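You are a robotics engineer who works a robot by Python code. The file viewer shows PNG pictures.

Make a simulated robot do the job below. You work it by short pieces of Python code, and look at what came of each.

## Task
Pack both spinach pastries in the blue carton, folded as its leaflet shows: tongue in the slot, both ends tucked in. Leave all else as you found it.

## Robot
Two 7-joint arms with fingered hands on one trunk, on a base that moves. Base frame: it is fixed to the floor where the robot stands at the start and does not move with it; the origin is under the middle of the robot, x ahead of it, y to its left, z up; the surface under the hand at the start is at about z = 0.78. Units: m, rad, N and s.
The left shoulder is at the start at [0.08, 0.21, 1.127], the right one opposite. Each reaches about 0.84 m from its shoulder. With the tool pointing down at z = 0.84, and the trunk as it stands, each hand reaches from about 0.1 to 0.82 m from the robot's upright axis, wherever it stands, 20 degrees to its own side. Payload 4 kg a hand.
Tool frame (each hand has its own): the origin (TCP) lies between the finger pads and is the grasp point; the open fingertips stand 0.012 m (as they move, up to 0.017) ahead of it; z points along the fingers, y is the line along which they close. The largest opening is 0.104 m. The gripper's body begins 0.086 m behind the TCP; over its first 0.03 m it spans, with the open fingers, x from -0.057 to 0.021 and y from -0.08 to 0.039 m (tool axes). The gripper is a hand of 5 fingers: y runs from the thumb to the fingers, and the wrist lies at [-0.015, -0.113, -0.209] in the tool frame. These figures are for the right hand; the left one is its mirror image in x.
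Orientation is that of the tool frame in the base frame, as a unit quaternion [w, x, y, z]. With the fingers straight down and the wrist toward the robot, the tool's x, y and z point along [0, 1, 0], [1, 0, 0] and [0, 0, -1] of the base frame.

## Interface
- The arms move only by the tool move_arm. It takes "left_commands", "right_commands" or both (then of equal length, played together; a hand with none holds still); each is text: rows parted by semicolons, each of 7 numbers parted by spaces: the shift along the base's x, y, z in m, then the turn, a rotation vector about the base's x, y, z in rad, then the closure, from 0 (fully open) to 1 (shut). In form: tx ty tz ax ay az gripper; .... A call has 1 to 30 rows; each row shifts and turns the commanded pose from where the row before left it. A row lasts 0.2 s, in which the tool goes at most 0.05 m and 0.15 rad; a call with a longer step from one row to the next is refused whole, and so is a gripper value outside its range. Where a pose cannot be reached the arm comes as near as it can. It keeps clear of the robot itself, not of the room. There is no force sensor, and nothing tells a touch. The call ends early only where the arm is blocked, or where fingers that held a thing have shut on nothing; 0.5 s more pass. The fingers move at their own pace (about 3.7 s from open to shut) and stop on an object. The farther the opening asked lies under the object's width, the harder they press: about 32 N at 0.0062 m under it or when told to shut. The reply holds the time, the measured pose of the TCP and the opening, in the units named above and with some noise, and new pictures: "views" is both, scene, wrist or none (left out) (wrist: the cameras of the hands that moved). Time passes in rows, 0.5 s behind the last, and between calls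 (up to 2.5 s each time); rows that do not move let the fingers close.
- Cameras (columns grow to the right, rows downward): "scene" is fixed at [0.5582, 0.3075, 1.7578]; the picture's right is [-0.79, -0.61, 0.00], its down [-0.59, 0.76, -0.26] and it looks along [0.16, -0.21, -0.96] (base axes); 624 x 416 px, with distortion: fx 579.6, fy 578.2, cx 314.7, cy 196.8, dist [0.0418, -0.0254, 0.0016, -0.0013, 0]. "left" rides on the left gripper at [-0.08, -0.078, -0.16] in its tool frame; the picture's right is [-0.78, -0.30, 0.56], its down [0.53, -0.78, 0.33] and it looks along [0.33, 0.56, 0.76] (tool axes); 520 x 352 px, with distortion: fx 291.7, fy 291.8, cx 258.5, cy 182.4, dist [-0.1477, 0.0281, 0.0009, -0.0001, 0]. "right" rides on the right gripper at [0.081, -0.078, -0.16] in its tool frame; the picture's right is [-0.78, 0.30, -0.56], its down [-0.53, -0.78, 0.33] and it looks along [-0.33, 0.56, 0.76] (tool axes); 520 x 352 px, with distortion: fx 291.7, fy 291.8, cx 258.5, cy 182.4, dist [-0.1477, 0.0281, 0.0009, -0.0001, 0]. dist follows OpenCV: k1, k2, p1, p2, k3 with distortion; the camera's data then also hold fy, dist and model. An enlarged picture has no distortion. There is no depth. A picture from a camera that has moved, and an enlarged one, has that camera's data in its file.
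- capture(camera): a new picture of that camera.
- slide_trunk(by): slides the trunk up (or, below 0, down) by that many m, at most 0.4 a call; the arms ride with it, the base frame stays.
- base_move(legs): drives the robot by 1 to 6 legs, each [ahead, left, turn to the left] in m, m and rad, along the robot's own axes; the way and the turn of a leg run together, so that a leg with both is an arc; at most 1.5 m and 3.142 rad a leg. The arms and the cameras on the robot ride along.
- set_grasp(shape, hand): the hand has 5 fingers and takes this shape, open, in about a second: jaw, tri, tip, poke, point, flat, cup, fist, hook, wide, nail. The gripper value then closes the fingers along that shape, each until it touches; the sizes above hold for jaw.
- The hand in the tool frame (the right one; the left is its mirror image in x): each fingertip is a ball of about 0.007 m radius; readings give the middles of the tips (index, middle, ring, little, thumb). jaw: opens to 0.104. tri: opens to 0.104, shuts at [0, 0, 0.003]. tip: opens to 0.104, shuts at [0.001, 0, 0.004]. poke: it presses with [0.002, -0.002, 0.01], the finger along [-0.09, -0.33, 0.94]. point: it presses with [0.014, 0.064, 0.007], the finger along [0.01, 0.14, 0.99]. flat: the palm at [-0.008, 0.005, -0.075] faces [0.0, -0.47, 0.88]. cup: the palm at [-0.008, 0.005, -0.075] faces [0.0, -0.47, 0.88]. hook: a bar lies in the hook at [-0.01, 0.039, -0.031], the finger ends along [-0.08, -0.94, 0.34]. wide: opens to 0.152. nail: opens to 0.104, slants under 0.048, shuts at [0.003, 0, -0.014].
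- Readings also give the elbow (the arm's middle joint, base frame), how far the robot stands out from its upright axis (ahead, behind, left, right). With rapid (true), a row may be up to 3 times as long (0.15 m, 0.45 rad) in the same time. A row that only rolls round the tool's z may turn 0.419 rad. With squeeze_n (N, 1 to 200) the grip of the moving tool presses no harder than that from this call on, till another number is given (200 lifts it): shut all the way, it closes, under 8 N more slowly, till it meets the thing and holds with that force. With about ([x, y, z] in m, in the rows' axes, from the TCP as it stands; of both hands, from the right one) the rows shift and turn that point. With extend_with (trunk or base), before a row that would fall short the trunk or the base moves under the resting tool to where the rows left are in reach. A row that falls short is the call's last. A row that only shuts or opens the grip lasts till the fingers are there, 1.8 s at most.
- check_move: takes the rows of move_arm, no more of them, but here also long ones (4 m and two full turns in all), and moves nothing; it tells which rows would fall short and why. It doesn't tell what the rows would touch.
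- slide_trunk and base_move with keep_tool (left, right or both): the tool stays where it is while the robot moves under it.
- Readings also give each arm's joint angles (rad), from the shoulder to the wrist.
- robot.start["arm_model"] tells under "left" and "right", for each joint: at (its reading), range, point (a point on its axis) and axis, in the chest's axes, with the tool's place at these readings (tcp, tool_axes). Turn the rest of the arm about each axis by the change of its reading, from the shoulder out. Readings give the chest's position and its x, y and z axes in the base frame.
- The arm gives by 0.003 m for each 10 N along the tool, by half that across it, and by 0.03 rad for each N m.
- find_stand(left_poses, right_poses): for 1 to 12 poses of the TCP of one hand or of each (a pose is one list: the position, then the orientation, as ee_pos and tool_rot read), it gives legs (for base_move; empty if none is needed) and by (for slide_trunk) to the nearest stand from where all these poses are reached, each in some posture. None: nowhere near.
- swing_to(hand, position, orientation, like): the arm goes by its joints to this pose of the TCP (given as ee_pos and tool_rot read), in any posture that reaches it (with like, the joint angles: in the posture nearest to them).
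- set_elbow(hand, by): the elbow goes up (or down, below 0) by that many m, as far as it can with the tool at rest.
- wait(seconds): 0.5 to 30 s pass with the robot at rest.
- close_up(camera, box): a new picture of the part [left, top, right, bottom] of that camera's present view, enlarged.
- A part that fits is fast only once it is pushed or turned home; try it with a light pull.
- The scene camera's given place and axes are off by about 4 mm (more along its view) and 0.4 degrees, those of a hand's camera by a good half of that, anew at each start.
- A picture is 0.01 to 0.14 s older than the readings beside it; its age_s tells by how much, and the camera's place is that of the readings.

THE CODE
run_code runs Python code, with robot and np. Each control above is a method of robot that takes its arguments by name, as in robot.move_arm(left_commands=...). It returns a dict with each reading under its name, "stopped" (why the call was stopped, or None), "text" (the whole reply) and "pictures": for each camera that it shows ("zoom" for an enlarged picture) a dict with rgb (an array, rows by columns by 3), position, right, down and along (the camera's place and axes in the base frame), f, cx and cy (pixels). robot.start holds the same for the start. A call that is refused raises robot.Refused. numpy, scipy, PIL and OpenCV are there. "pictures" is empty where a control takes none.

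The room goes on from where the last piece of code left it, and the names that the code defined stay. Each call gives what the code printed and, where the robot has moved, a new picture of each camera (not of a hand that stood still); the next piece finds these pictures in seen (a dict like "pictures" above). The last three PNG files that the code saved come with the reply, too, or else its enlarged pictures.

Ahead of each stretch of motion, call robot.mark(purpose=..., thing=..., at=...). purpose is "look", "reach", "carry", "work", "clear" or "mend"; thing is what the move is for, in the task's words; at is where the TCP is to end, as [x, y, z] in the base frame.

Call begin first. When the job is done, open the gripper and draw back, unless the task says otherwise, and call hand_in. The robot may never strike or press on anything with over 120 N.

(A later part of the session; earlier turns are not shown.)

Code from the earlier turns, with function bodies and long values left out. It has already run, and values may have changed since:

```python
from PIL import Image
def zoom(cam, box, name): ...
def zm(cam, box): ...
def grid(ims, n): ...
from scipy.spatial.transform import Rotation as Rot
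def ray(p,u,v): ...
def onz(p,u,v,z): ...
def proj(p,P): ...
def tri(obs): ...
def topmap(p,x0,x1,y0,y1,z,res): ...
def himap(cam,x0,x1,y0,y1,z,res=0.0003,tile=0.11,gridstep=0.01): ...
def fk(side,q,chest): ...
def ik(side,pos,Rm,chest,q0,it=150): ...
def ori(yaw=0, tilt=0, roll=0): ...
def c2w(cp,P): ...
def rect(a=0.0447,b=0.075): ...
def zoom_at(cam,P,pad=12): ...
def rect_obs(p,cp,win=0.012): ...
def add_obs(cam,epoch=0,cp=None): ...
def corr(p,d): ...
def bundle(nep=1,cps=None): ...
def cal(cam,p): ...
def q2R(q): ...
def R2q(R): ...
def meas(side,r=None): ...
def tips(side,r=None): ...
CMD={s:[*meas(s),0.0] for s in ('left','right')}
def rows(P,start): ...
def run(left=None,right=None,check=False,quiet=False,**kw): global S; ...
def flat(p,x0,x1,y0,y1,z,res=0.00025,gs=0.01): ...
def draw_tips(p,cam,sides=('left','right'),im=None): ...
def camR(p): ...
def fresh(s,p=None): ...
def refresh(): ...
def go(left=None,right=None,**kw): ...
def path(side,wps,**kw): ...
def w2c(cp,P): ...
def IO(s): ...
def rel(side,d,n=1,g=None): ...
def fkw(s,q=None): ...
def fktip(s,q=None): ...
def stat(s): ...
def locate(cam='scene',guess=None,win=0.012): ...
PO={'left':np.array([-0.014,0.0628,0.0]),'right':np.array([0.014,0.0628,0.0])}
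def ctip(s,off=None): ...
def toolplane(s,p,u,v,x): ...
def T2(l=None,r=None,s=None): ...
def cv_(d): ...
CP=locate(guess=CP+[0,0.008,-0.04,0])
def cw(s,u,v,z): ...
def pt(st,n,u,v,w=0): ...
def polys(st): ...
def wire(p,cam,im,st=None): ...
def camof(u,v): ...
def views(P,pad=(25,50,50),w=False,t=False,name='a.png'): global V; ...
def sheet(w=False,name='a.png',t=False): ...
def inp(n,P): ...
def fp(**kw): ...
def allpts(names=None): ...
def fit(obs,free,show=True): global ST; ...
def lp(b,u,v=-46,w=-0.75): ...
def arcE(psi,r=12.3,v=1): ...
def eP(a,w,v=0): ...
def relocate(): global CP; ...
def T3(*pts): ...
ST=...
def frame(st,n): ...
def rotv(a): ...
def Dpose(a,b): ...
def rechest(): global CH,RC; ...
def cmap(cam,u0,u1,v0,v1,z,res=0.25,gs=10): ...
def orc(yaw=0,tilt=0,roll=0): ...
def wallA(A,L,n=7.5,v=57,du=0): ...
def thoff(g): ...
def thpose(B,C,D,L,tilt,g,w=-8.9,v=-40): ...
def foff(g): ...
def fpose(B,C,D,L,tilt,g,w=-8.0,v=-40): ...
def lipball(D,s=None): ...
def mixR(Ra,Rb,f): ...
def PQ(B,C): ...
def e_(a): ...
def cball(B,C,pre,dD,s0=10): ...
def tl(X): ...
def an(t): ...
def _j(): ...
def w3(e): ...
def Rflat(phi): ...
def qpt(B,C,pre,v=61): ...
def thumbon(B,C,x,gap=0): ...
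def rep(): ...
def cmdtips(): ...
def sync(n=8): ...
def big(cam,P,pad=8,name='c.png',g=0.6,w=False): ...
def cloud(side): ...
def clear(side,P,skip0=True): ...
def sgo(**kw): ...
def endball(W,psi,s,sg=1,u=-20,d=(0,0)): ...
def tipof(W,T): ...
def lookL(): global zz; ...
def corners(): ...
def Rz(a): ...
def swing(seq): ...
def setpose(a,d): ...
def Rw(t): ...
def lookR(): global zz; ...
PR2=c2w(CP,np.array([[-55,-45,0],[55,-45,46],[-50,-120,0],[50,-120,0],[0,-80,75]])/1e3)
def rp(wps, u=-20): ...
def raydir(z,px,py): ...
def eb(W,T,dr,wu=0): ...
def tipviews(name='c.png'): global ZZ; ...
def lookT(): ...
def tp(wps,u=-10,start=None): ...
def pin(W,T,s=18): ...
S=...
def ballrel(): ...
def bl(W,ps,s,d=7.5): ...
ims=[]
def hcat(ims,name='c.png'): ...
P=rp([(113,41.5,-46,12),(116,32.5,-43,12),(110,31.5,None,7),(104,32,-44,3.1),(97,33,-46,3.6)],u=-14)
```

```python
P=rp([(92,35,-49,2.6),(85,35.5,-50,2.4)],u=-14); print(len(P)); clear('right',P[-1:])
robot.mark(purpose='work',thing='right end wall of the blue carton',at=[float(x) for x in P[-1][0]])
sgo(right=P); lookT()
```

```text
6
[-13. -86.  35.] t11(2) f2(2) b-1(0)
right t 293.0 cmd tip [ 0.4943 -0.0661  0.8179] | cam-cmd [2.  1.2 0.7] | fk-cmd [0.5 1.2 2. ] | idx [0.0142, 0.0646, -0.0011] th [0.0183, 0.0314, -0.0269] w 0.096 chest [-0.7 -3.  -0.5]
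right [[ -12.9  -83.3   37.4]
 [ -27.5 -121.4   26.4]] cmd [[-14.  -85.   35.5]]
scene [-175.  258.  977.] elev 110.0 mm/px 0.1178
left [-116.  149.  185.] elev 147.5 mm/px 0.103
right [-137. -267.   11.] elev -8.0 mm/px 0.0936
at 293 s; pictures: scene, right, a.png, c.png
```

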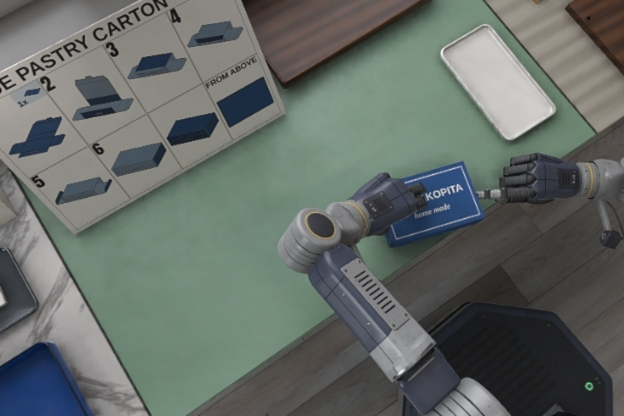

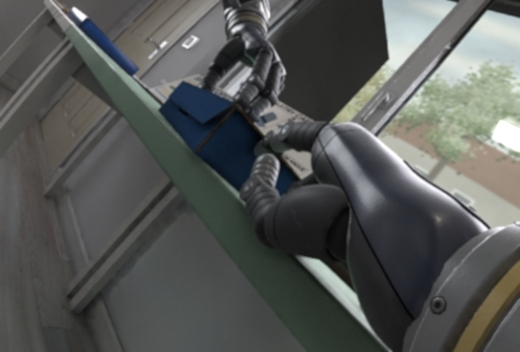

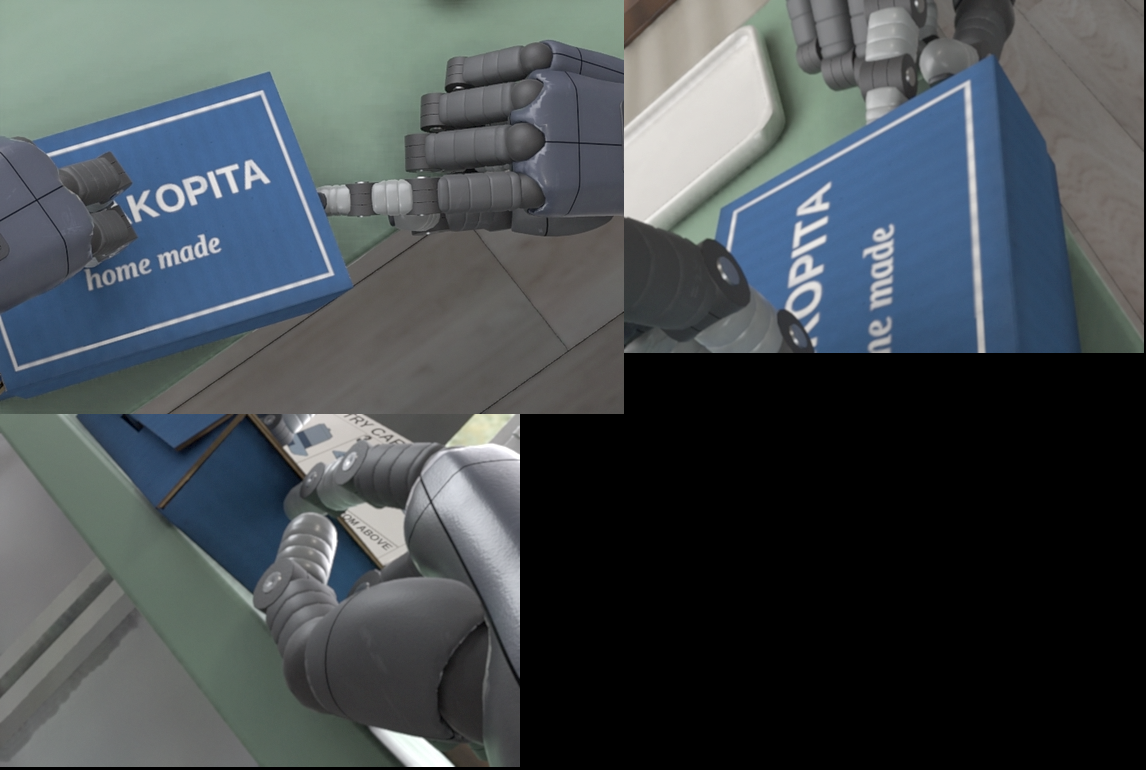

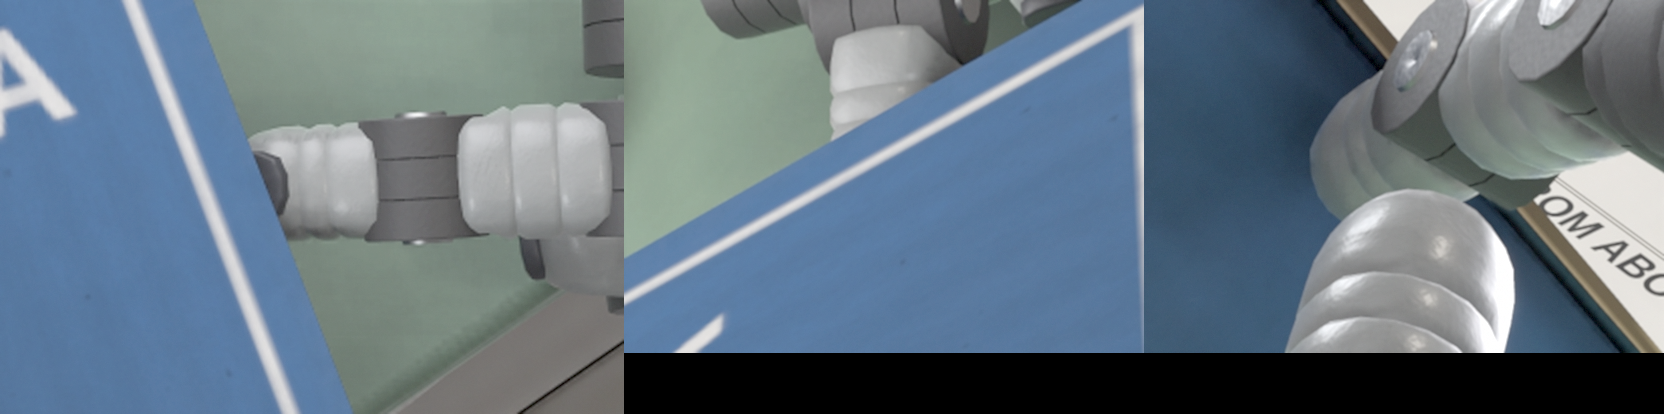

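```python
P=rp([(93,36,None,4),(112,50,-36,8)],u=-14); print(len(P))
robot.mark(purpose='clear',thing='right end wall of the blue carton',at=[float(x) for x in P[-1][0]])
sgo(right=P); ST.update(R=92,TR=88); views(PR2,pad=(20,20,20),name='a.png')
zz=big('right',c2w(CP,np.array([[-55,-80,0],[-58,-80,48],[50,-80,0],[50,-80,48],[-58,0,25]])/1e3),6)
```

```text
6
right t 294.7 cmd tip [ 0.4798 -0.0884  0.8303] | cam-cmd [-0.6 -0.6  0.1] | fk-cmd [-1.2  1.5  1.5] | idx [0.0139, 0.0634, 0.0006] th [0.0183, 0.0314, -0.0269] w 0.096 chest [-0.8 -3.3 -0.5]
at 295 s; pictures: scene, right, a.png, c.png
```

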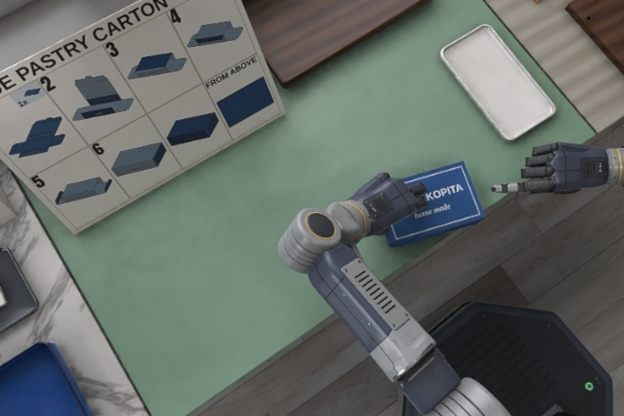

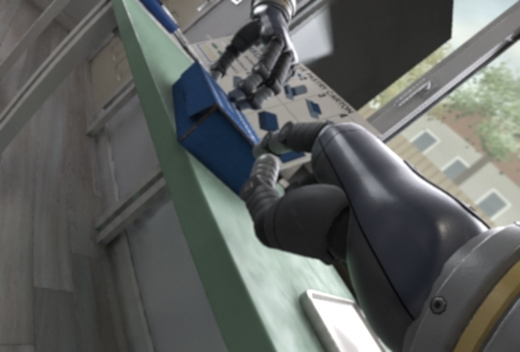

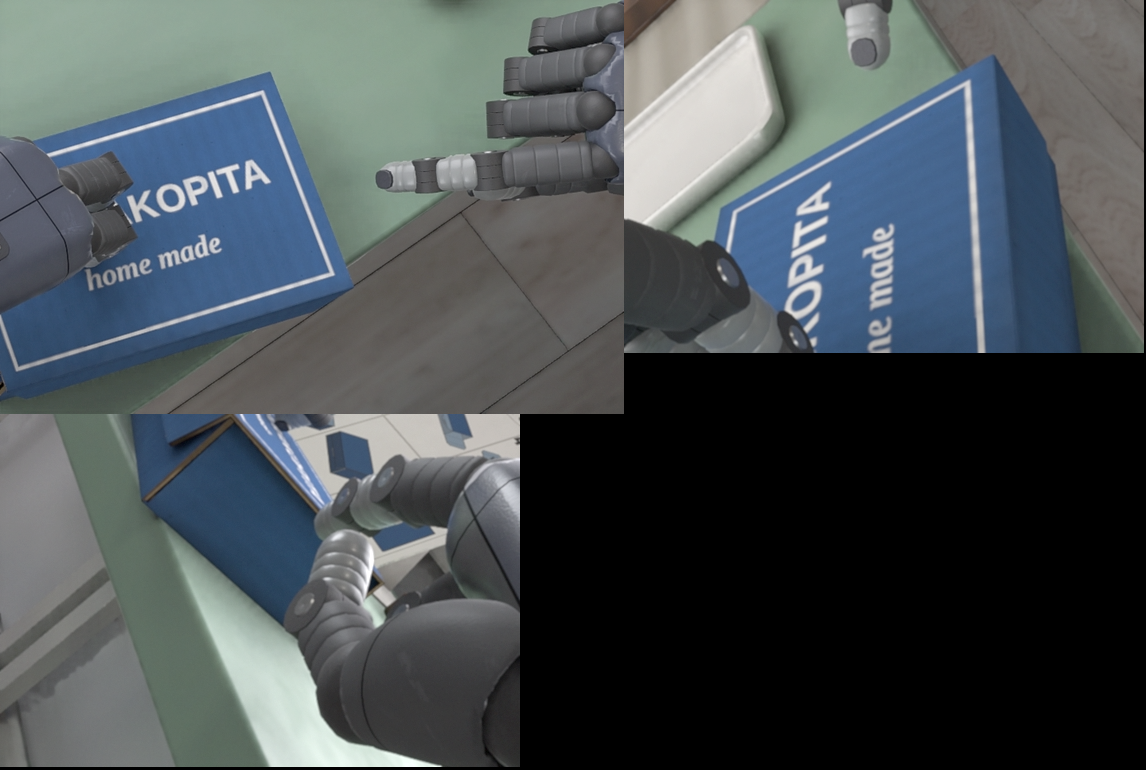

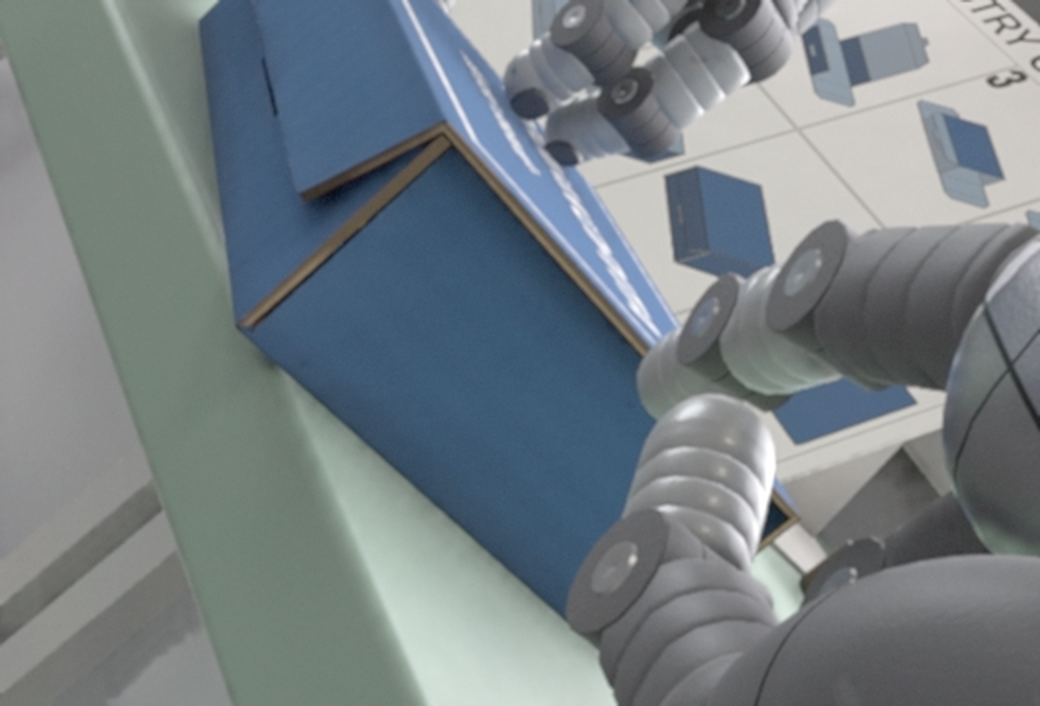

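```python
ims=[]
for c,pt_,r_ in (('right',(-54,0,20),0.03),('right',(45,-80,35),0.018)):
    bw=c2w(CP,np.array(pt_)/1e3)[0]; z=zoom_at(c,bw+np.r_[np.eye(3),-np.eye(3)]*r_,6); ims.append((255*(z['rgb']/255.)**0.5).astype(np.uint8))
hcat(ims,'c.png')
ims=[]
for box in ([0,80,110,165],[100,110,230,195]):
    z=robot.close_up(camera='scene',box=box)['pictures']['zoom']; ims.append((255*(z['rgb']/255.)**0.7).astype(np.uint8))
hcat(ims,'a.png')
sheet(True,'b.png',True)
for k in ('PAN','PANELS','panels'):
    if k in globals(): print(k,globals()[k])
```

```text
PAN {'base': (None, None, None, [(-50, -80), (-50, 80), (50, 80), (50, -80)]), 'A': ('base', (-50, 0), (0, 1), [(-50, 80), (-93.4, 80), (-93.4, -80), (-50, -80)]), 'B': ('base', (50, 0), (0, -1), [(50, 80), (95.9, 80), (95.9, -80), (50, -80)]), 'C': ('B', (95.9, 0), (0, -1), [(95.9, 80), (198.3, 80), (198.3, -80), (95.9, -80)]), 'D': ('C', (198.3, 0), (0, -1), [(198.3, 80), (224.3, 68.4), (224.3, -68.4), (198.3, -80)]), 'E': ('D', (224.3, 0), (0, -1), [(224.3, 16.2), (235.3, 12), (235.3, -12), (224.3, -16.2)]), 'L': ('base', (0, 80), (1, 0), [(48.5, 80), (48.5, 122), (-48.5, 122), (-48.5, 80)]), 'TL': ('L', (0, 122), (1, 0), [(48.5, 122), (48.5, 133), (36.3, 147), (-36.3, 147), (-48.5, 133), (-48.5, 122)]), 'R': ('base', (0, -80), (-1, 0), [(48.5, -80), (48.5, -122), (-48.5, -122), (-48.5, -80)]), 'TR': ('R', (0, -122), (-1, 0), [(48.5, -122), (48.5, -133), (36.3, -147), (-36.3, -147), (-48.5, -133), (-48.5, -122)])}
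at 295 s; pictures: c.png, a.png, b.png
```

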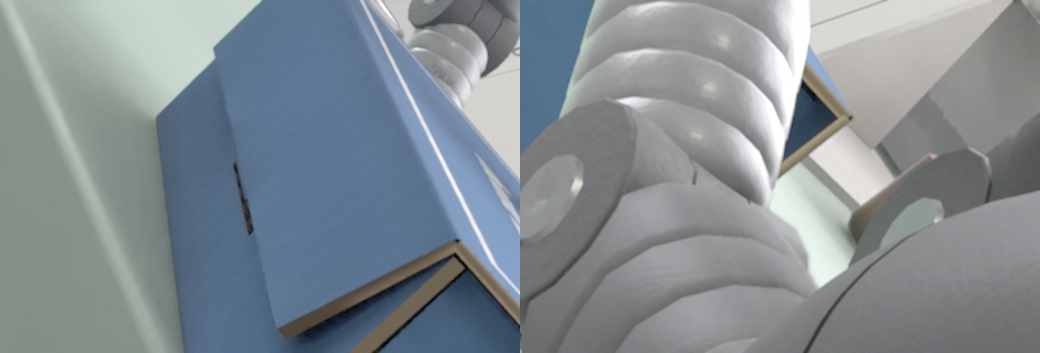

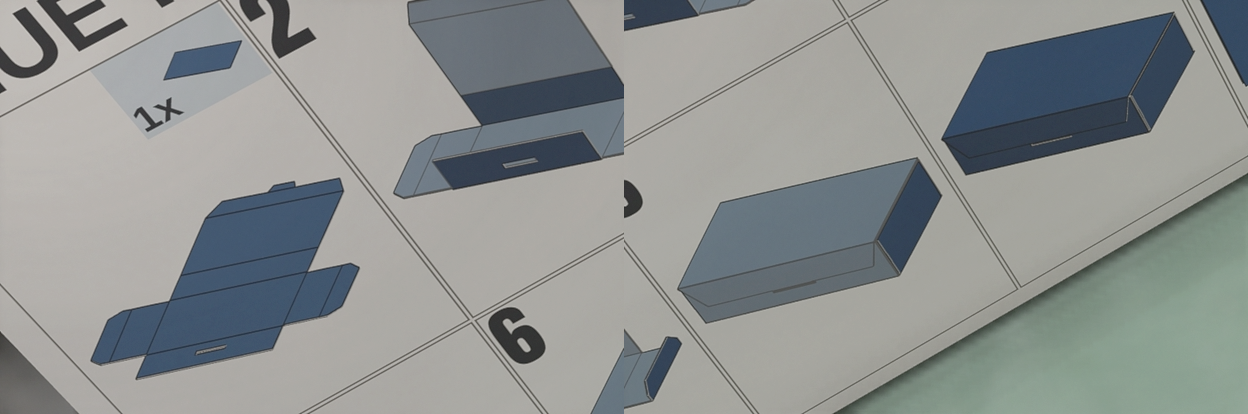

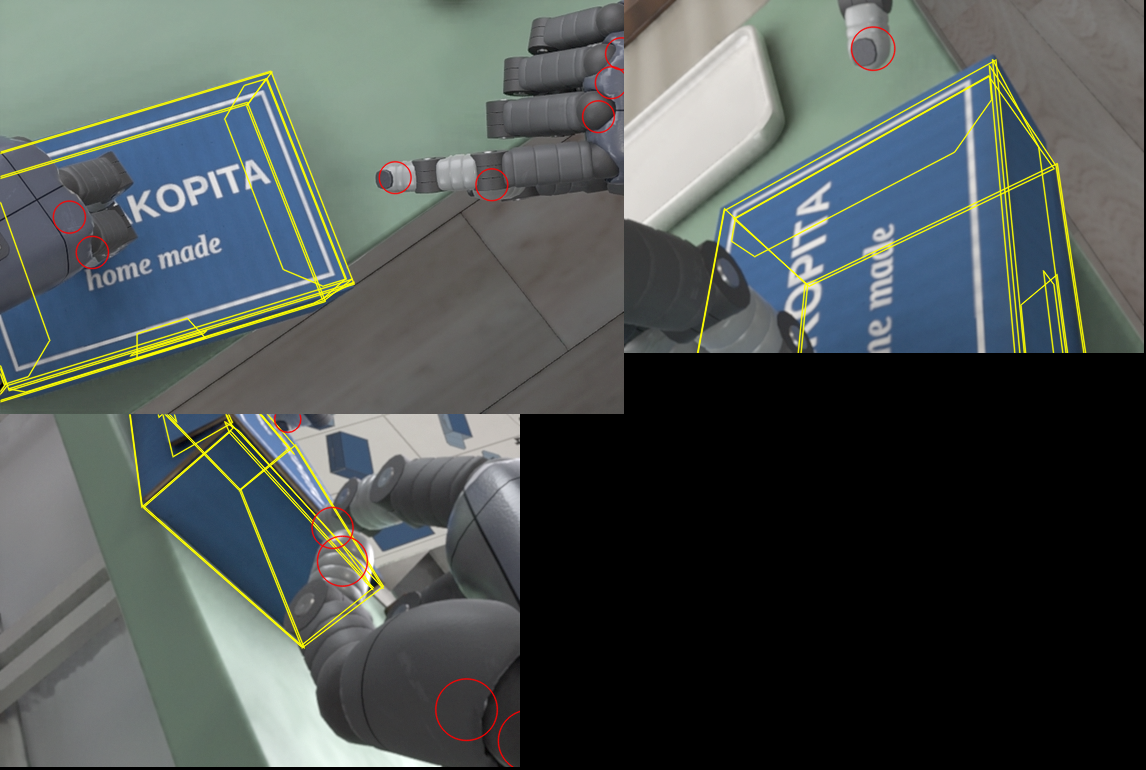

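```python
fit([('C',95.9,-80,-1.4,269,72),('C',198.3,-80,-1.4,352,286),('C',198.3,-80,-1.4,993,54),('C',95.9,-80,-1.4,722,205),('D',224.3,-68.4,-1.4,1049,150),
('D',224.3,-68.4,-1.4,169,443),('C',198.3,-80,-1.4,232,414.5),('base',-50,-80,143,501),('C',95.9,-80,-1.4,384,582)],['x','y','yaw','D'],False)
def rigid(side,f,tgt,rot=True,start=None,dz=0):
    p,R,g=start or CMD[side]; c0=np.array([CP[0],CP[1],0]); c1=c0+f*(np.array([tgt[0],tgt[1],0])-c0); Q=Rot.from_euler('z',f*(np.radians(tgt[2])-CP[2])).as_matrix()
    if rot: return [c1+Q@(p-c0)+[0,0,dz],Q@R,g]
    t=p+R@PO[side]; return [c1+Q@(t-c0)-R@PO[side]+[0,0,dz],R,g]
TG=(0.600,0.008,-12)
PA=rp([(95,61,-30,12),(62,58,-24,12),(58,51.0,None,3)],u=-8)
fs=[(1-np.cos(np.pi*k/11))/2 for k in range(1,12)]
PL=[rigid('left',f,TG,dz=0.002) for f in fs]; PRr=[rigid('right',f,TG,False,PA[-1]) for f in fs]
run(left=[CMD['left']]*len(PA)+PL,right=PA+PRr,check=True)
print((w2c(CP,tips('left'))*1e3).round(1), len(PA))
```

```text
x=0.5554(0.00069)  y=-0.002714(0.00061)  yaw=-35.38(0.43)  D=86(1.4) | res mm [0.4 0.5 1.1 0.7 1.6 1.1 0.2 1.  0.4] cam [ 0.4  0.1 -0.1 -1.4  0.5 -3.  -0.7  0.5 -0.7 -1.1 -0.2 -0.7]
every row is in reach
left fingertips at the last pose, as now bent (base frame): [[0.596, 0.035, 0.831], [0.614, 0.036, 0.831], [0.626, 0.089, 0.879], [0.638, 0.093, 0.886], [0.6, 0.097, 0.817]]
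right fingertips at the last pose, as now bent (base frame): [[0.581, -0.049, 0.832], [0.528, -0.121, 0.857], [0.533, -0.134, 0.866], [0.538, -0.144, 0.872], [0.546, -0.071, 0.84]]
[[ -6.9  25.7  53.1]
 [ 10.9  30.3  54. ]
 [ 11.2  85.5 100.8]
 [ 21.7  91.  107.2]
 [-15.5  87.3  38.4]] 8
at 295 s; pictures: scene
```

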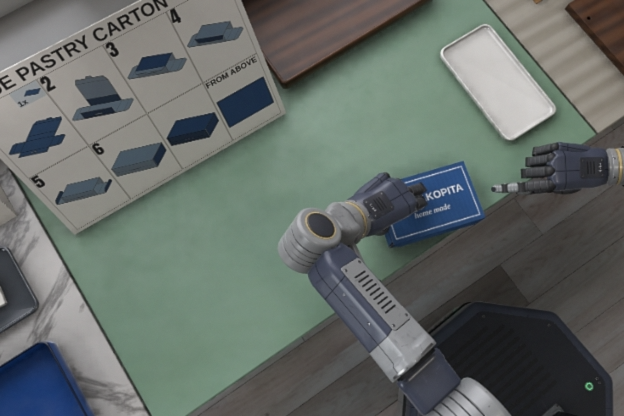

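```python
robot.mark(purpose='reach',thing='lid of the blue carton',at=[float(x) for x in PA[-1][0]])
ok=sgo(right=PA)
if ok:
    robot.mark(purpose='carry',thing='blue carton',at=[float(x) for x in PL[-1][0]])
    ok=sgo(left=PL,right=PRr)
    if ok:
        ST.update(x=TG[0],y=TG[1],yaw=TG[2]); CP[:3]=TG[0],TG[1],np.radians(TG[2])
BOXP=lambda: c2w(CP,np.array([[a,b,c] for a in (-55,50) for b in (-85,85) for c in (0,50)])/1e3)
views(BOXP(),pad=(15,15,15),name='a.png'); sheet(True,'b.png',True)
```

```text
right t 296.9 cmd tip [ 0.516  -0.0459  0.8312] | cam-cmd [ 0.2 -1.1  2. ] | fk-cmd [-1.3  0.5  2.9] | idx [0.0139, 0.0634, 0.0006] th [0.0183, 0.0314, -0.0269] w 0.096 chest [-0.6 -3.3 -0.6]
left t 299.6 cmd tip [0.5957 0.0357 0.8315] | cam-cmd [ 0.6 -3.4  2.3] | fk-cmd [-1.1 -1.5  5.8] | idx [-0.0094, 0.0311, 0.0041] th [0.0002, -0.0324, 0.0028] w 0.0476 chest [-0.9 -3.  -0.6]
right t 299.6 cmd tip [ 0.5812 -0.0476  0.8312] | cam-cmd [ 0.3 -2.1  1.4] | fk-cmd [-1.4  0.4  3.1] | idx [0.0139, 0.0634, 0.0006] th [0.0183, 0.0314, -0.0269] w 0.0 chest [-0.9 -3.  -0.6]
at 300 s; pictures: scene, right, left, a.png, b.png
```

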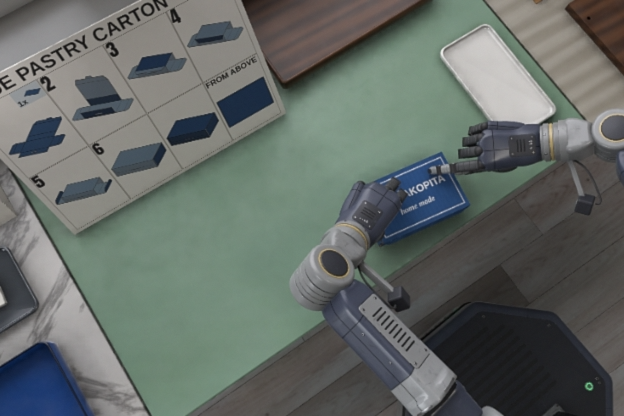

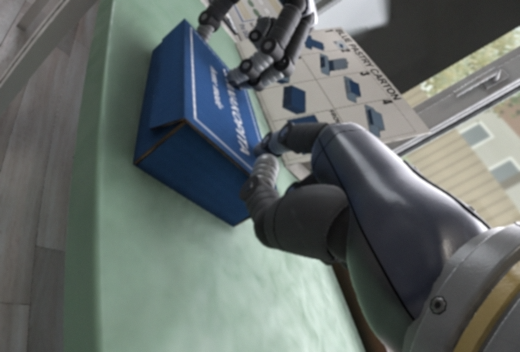

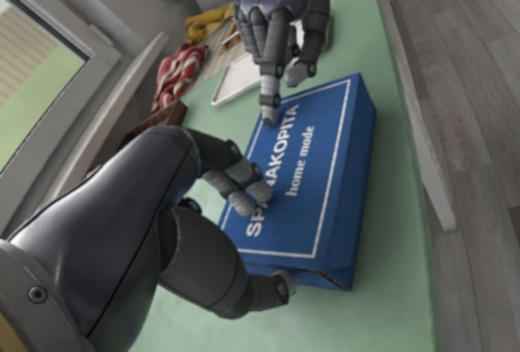

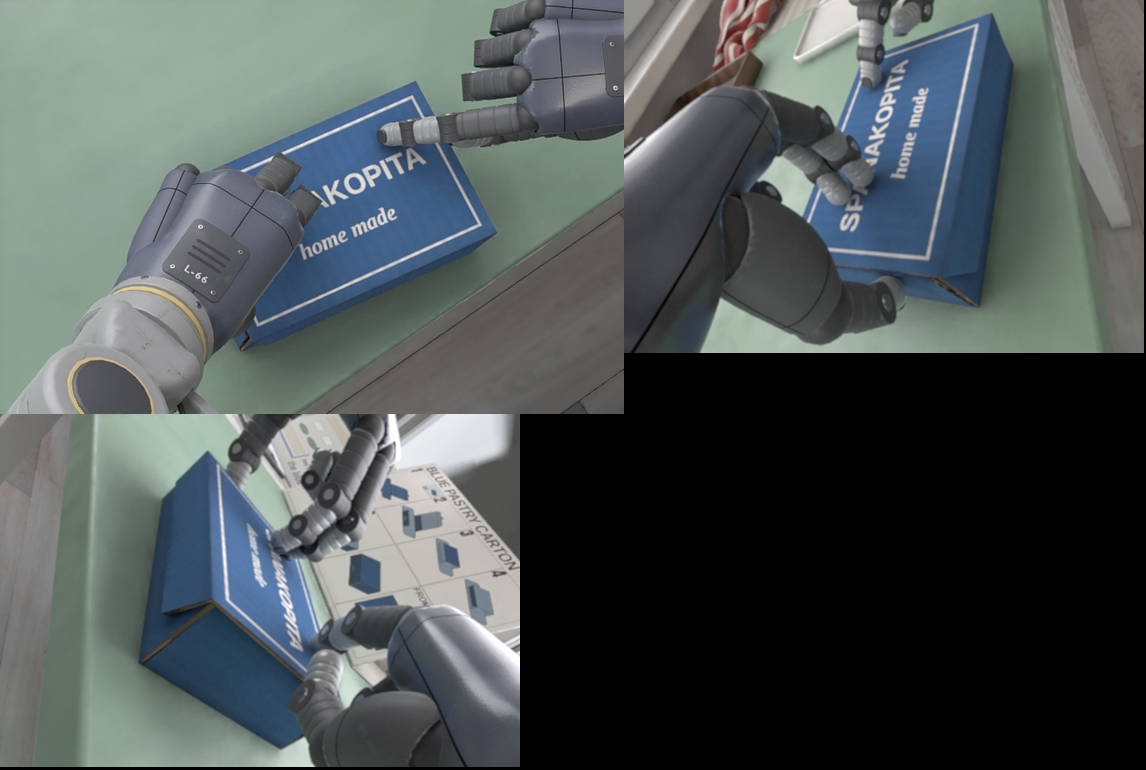

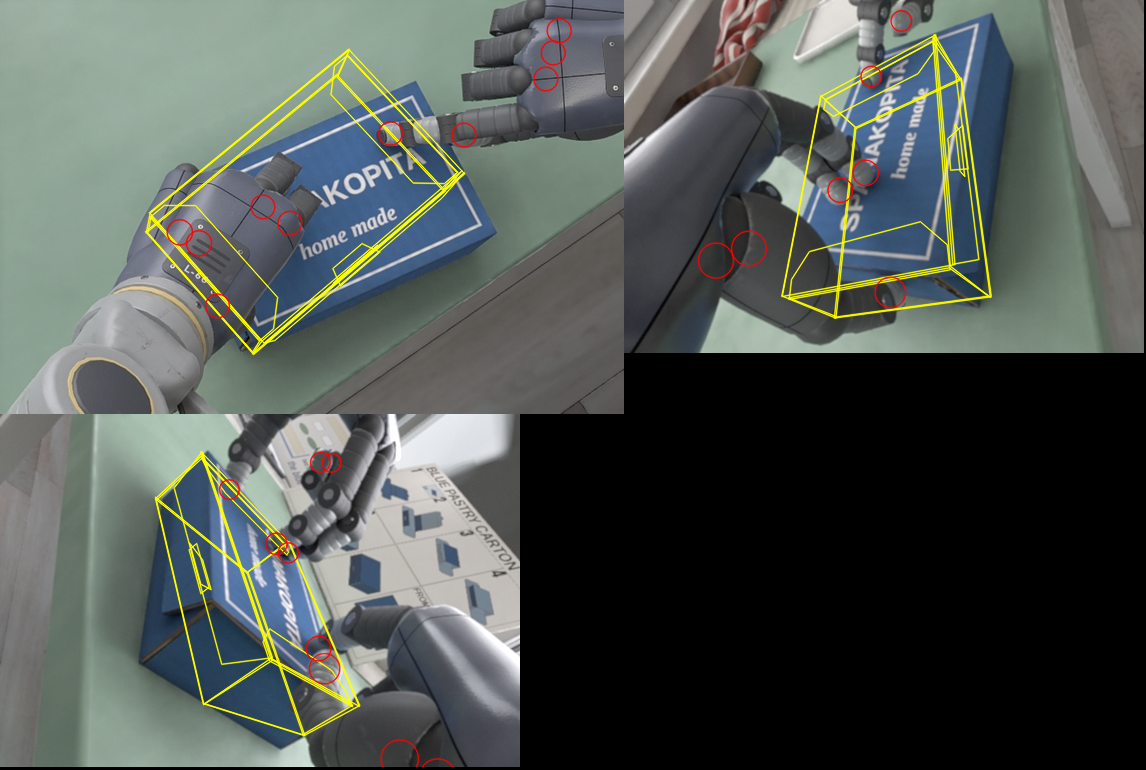

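```python
ST.update(x=0.583,y=-0.003,yaw=-27)
fit([('C',95.9,-80,-1.4,415,81),('C',198.3,-80,-1.4,496,233),('base',-50,80,241,351),
('C',198.3,-80,-1.4,991,12),('base',-50,80,979,307),('C',198.3,80,-1.4,939,278),
('C',198.3,-80,-1.4,213,600),('base',-50,-80,140,662),('C',198.3,80,-1.4,207,451),('base',50,-80,282,748)],['x','y','yaw'],False)
sheet(True,'b.png',True); print((w2c(CP,tips('left'))*1e3).round(1)[[0,1,4]],(w2c(CP,tips('right'))*1e3).round(1)[0])
ims=[]; ZE={}
for k,(c,pt_,r_) in enumerate((('scene',(-42,82,25),0.022),('left',(-38,82,25),0.026),('right',(-35,-80,25),0.028))):
    bw=c2w(CP,np.array(pt_)/1e3)[0]; z=zoom_at(c,bw+np.r_[np.eye(3),-np.eye(3)]*r_,6); ZE[c]=z; ims.append((255*(z['rgb']/255.)**0.5).astype(np.uint8))
    print(c,(w2c(CP,np.array(z['position'])[None])*1e3).round(0))
hcat(ims,'c.png')
```

```text
x=0.5812(0.00039)  y=0.006008(0.00042)  yaw=-27.74(0.19) | res mm [0.2 0.9 0.6 0.1 0.2 0.2 0.1 0.6 0.6 0.3] cam [ 0.7 -0.  -0.  -0.8  0.6 -0.4 -1.7 -0.1 -0.3 -2.4 -0.   5.3]
[[  1.1  30.3  52.6]
 [ 16.5  40.2  52.5]
 [-23.8  87.7  38.1]] [ 26.2 -49.1  51.4]
scene [[-161.  256.  977.]]
left [[-136.  117.  185.]]
right [[-121. -208.  108.]]
at 300 s; pictures: b.png, c.png
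```

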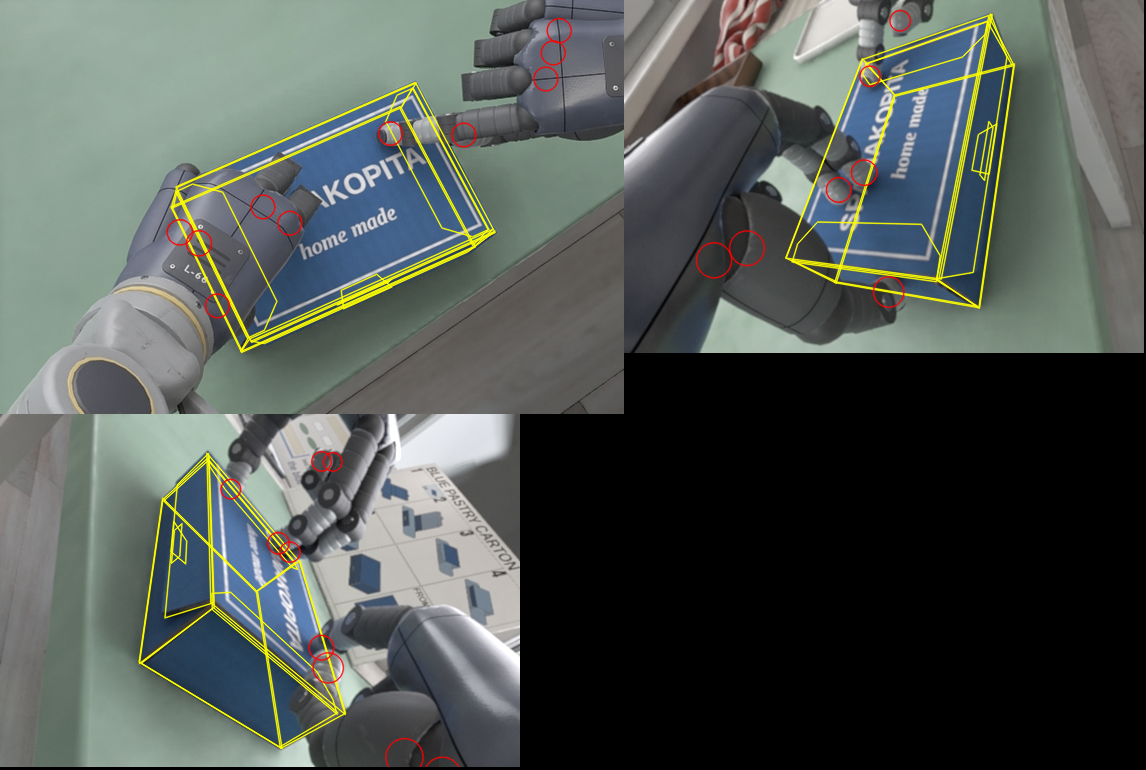

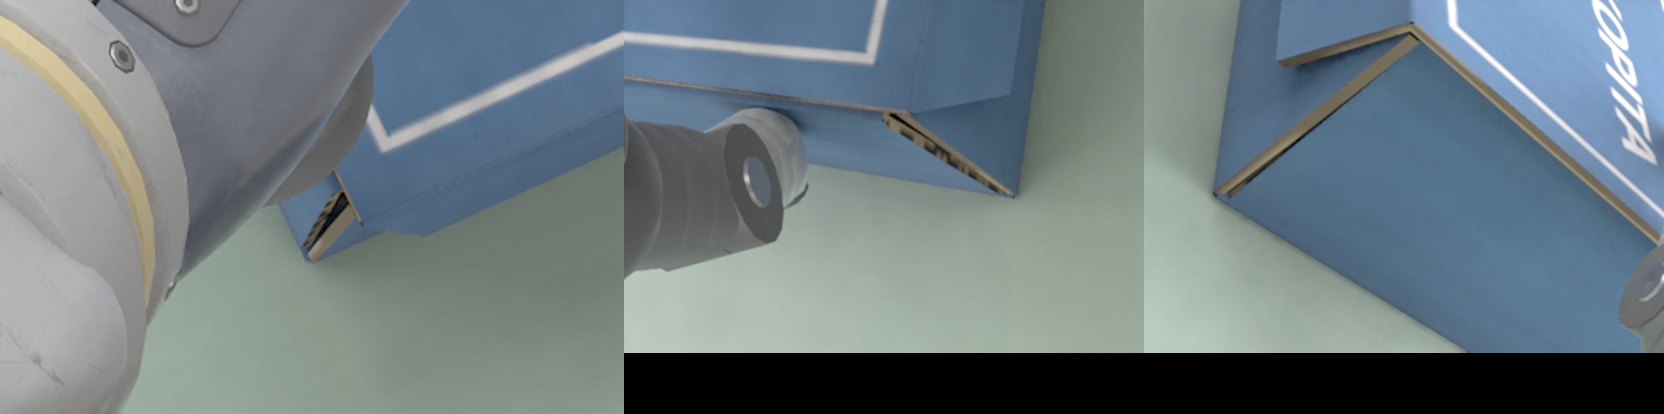

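```python
pl,Rl,gl=CMD['left']; pr,Rr_,gr=CMD['right']
PL=path('left',[(pl+cv_(np.array([0,0.002,0.007])),None,None,0.004),(pl+cv_(np.array([0,0.012,0.030])),None,None,0.014),(pl+cv_(np.array([-0.03,0.15,0.13])),None,0.0,0.03)])
PRr=path('right',[(pr+cv_(np.array([0,0,0.007])),None,None,0.004),(pr+cv_(np.array([-0.005,-0.012,0.028])),None,None,0.014),(pr+cv_(np.array([-0.05,-0.10,0.10])),None,0.0,0.022)])
print(len(PL),len(PRr),PL[-1][0],PRr[-1][0])
r=run(left=PL,right=PRr,check=True)
if 'every row is in reach' in r['text']:
    robot.mark(purpose='clear',thing='blue carton',at=[float(x) for x in PL[-1][0]])
    if sgo(left=PL,right=PRr):
        S=robot.set_grasp(shape='jaw',hand='right'); refresh()
    views(BOXP(),pad=(15,15,15),name='a.png'); sheet(True,'b.png',True)
    print(S['left_grip_width'],S['right_grip_width'])
```

```text
10 10 [0.646  0.2142 0.9579] [ 0.4628 -0.1667  0.9079]
every row is in reach
left fingertips at the last pose, as now bent (base frame): [[0.639, 0.182, 0.961], [0.657, 0.185, 0.961], [0.669, 0.236, 1.009], [0.681, 0.239, 1.016], [0.643, 0.245, 0.947]]
right fingertips at the last pose, as now bent (base frame): [[0.49, -0.114, 0.932], [0.437, -0.187, 0.957], [0.442, -0.2, 0.966], [0.447, -0.209, 0.972], [0.455, -0.137, 0.94]]
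left t 302.1 cmd tip [0.6411 0.1575 0.9687] | cam-cmd [ 1.6 -1.   2.5] | fk-cmd [-0.4  2.4  5.5] | idx [-0.0091, 0.0571, 0.0031] th [-0.0005, -0.0602, 0.0021] w 0.0967 chest [ 0.7 -1.5 -0.3]
right t 302.1 cmd tip [ 0.4896 -0.1139  0.9317] | cam-cmd [ 1.9 -0.7 -0.4] | fk-cmd [0.4 1.  2.6] | idx [0.0135, 0.0624, -0.0004] th [0.0183, 0.0314, -0.0269] w 0.0959 chest [ 0.7 -1.5 -0.3]
0.0967 0.0954
at 311 s; pictures: scene, right, left, a.png, b.png
```

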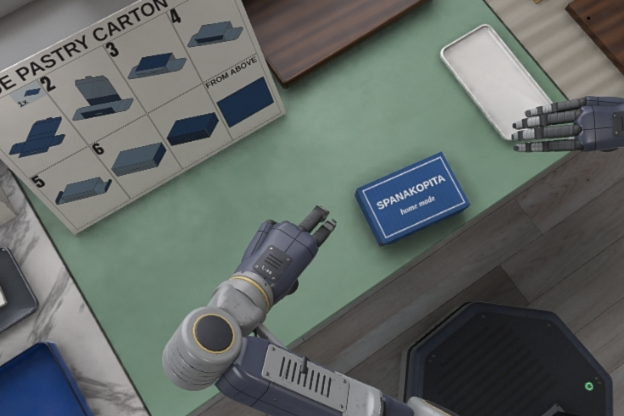

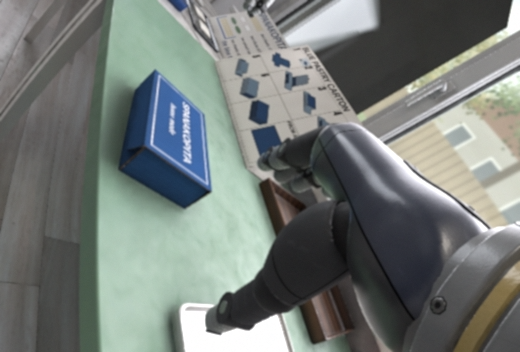

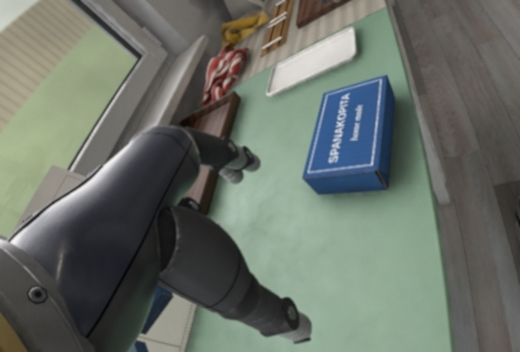

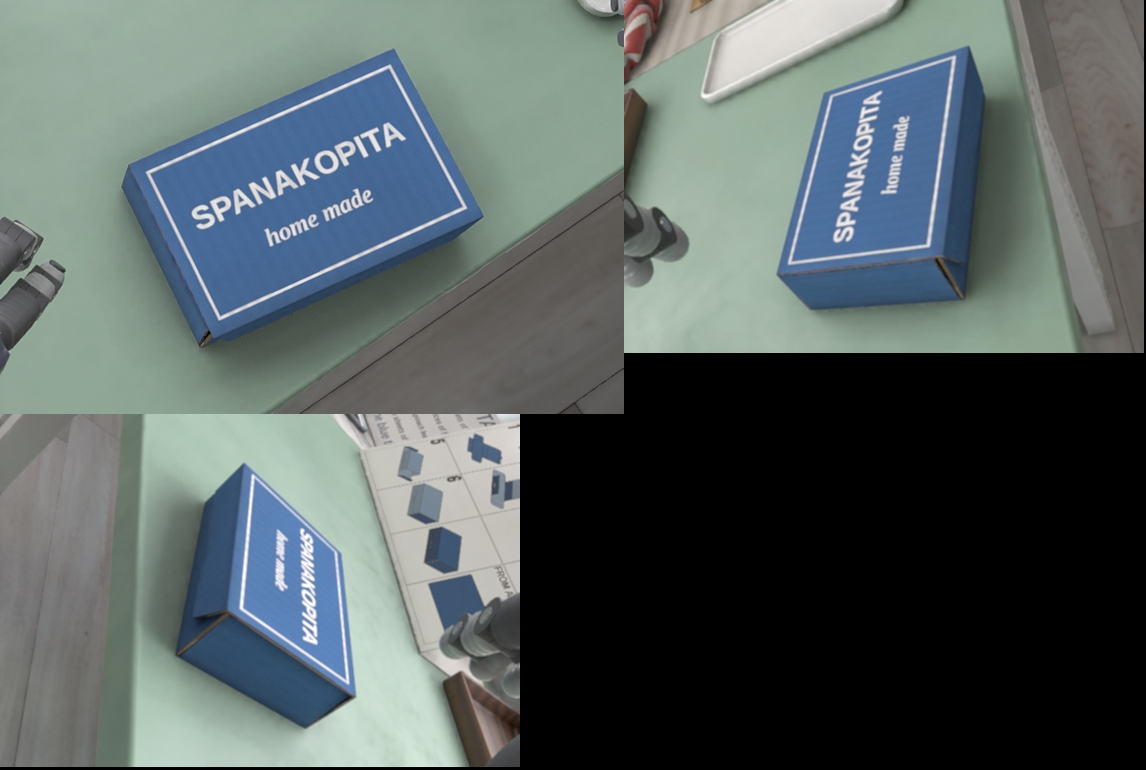

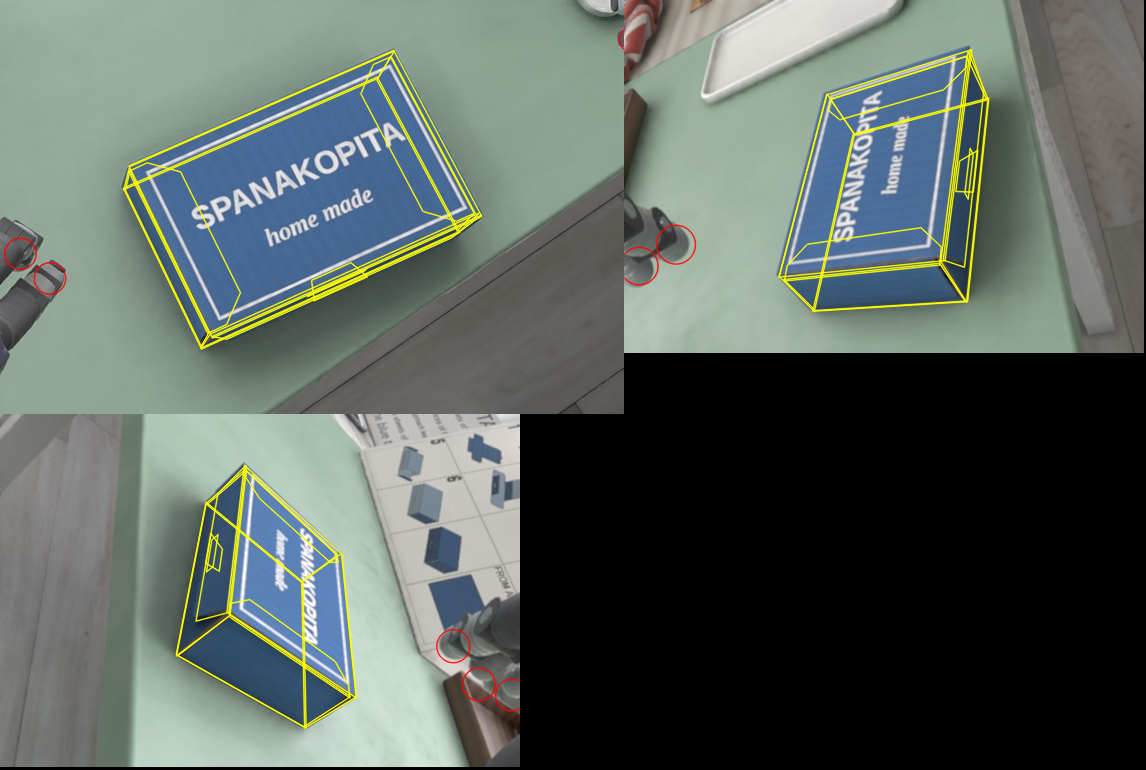

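```python
ims=[]; ZE=[]
for c,pts_ in (('right',[[-56,-82,0],[-56,-82,48],[52,-82,0],[52,-82,48]]),('right',[[-58,-82,0],[-58,-82,48],[-58,82,0],[-58,82,48]]),('left',[[-56,82,0],[-56,82,48],[52,82,0],[52,82,48],[-58,-20,15]])):
    z=zoom_at(c,c2w(CP,np.array(pts_)/1e3),5); ZE.append(z); ims.append((255*(z['rgb']/255.)**0.5).astype(np.uint8))
    print(c,(w2c(CP,np.array(z['position'])[None])*1e3).round(0))
hcat(ims,'c.png')
now=robot.capture(camera='scene')['pictures']['scene']['rgb']; hcat([robot.start['pictures']['scene']['rgb'],now],'b.png')
fit([('C',95.9,-80,-1.4,394,48),('C',198.3,-80,-1.4,484,216),('C',95.9,80,-1.4,128,165),('base',-50,80,201,348),('base',50,80,121,188),
('C',198.3,-80,-1.4,969,45),('C',95.9,-80,-1.4,823,92),('C',95.9,80,-1.4,777,273),('C',198.3,80,-1.4,940,257),('base',-50,80,965,299),('base',50,80,812,309),('D',224.3,68.4,-1.4,962,262),
('C',198.3,-80,-1.4,230,611),('base',-50,-80,176,654),('C',198.3,80,-1.4,243,463),('base',50,-80,305,728),('C',95.9,-80,-1.4,356,697),('D',224.3,-68.4,-1.4,192,618)],['x','y','yaw','D','C'],False)
q=cal('right',ZE[0])
for R_ in (90,93,96,99,102):
    st=dict(ST,R=R_); print(R_,proj(q,pt(st,'R',48.5,-118,-1.4))[0].round(1))
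print('B edge',proj(q,pt(ST,'B',88,-80))[0].round(1),proj(q,pt(ST,'C',95.9,-80,-1.4))[0].round(1),proj(q,pt(ST,'base',50,-80))[0].round(1))
```

```text
right [[-171. -306.  207.]]
right [[-171. -306.  207.]]
left [[-166.  268.  317.]]
x=0.5813(0.00031)  y=0.006004(0.00033)  yaw=-27.68(0.15)  D=86.47(1.2)  C=90.61(0.31) | res mm [0.6 1.1 0.3 0.3 1.  0.7 0.7 0.8 0.9 0.2 0.7 1.2 1.  0.9 0.8 0.3 0.4 0.9] cam [ 0.5  0.4 -1.5 -2.1  0.1  0.9 -0.3 -0.  -0.4 -0.6  3.4  2.9]
90 [450.9 253.9]
93 [450.4 248.4]
96 [449.6 243.1]
99 [448.5 238.1]
102 [447.1 233.3]
B edge [453.3 253.7] [479.  240.4] [354.9 314.7]
at 317 s; pictures: c.png, b.png
```

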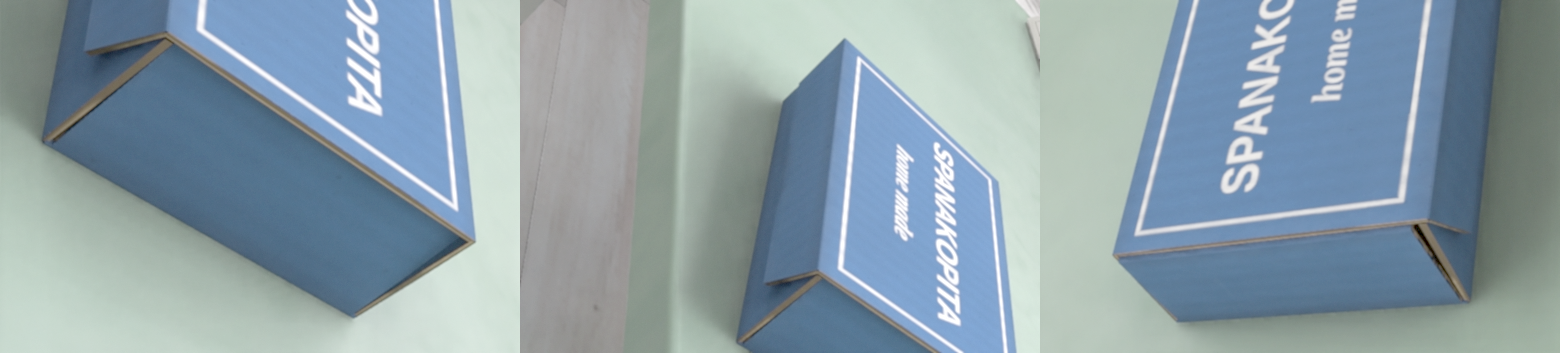

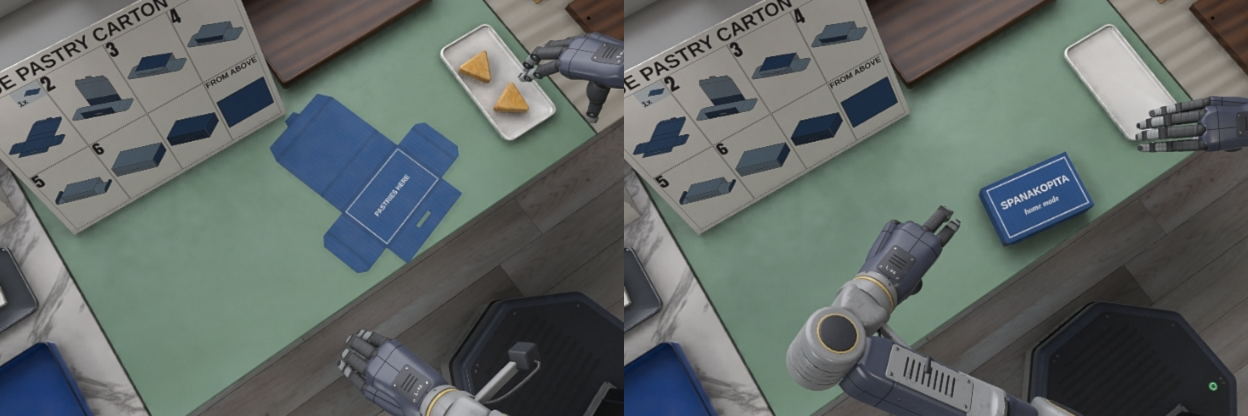

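Request:
hand_in()

```text
Handed in.
```

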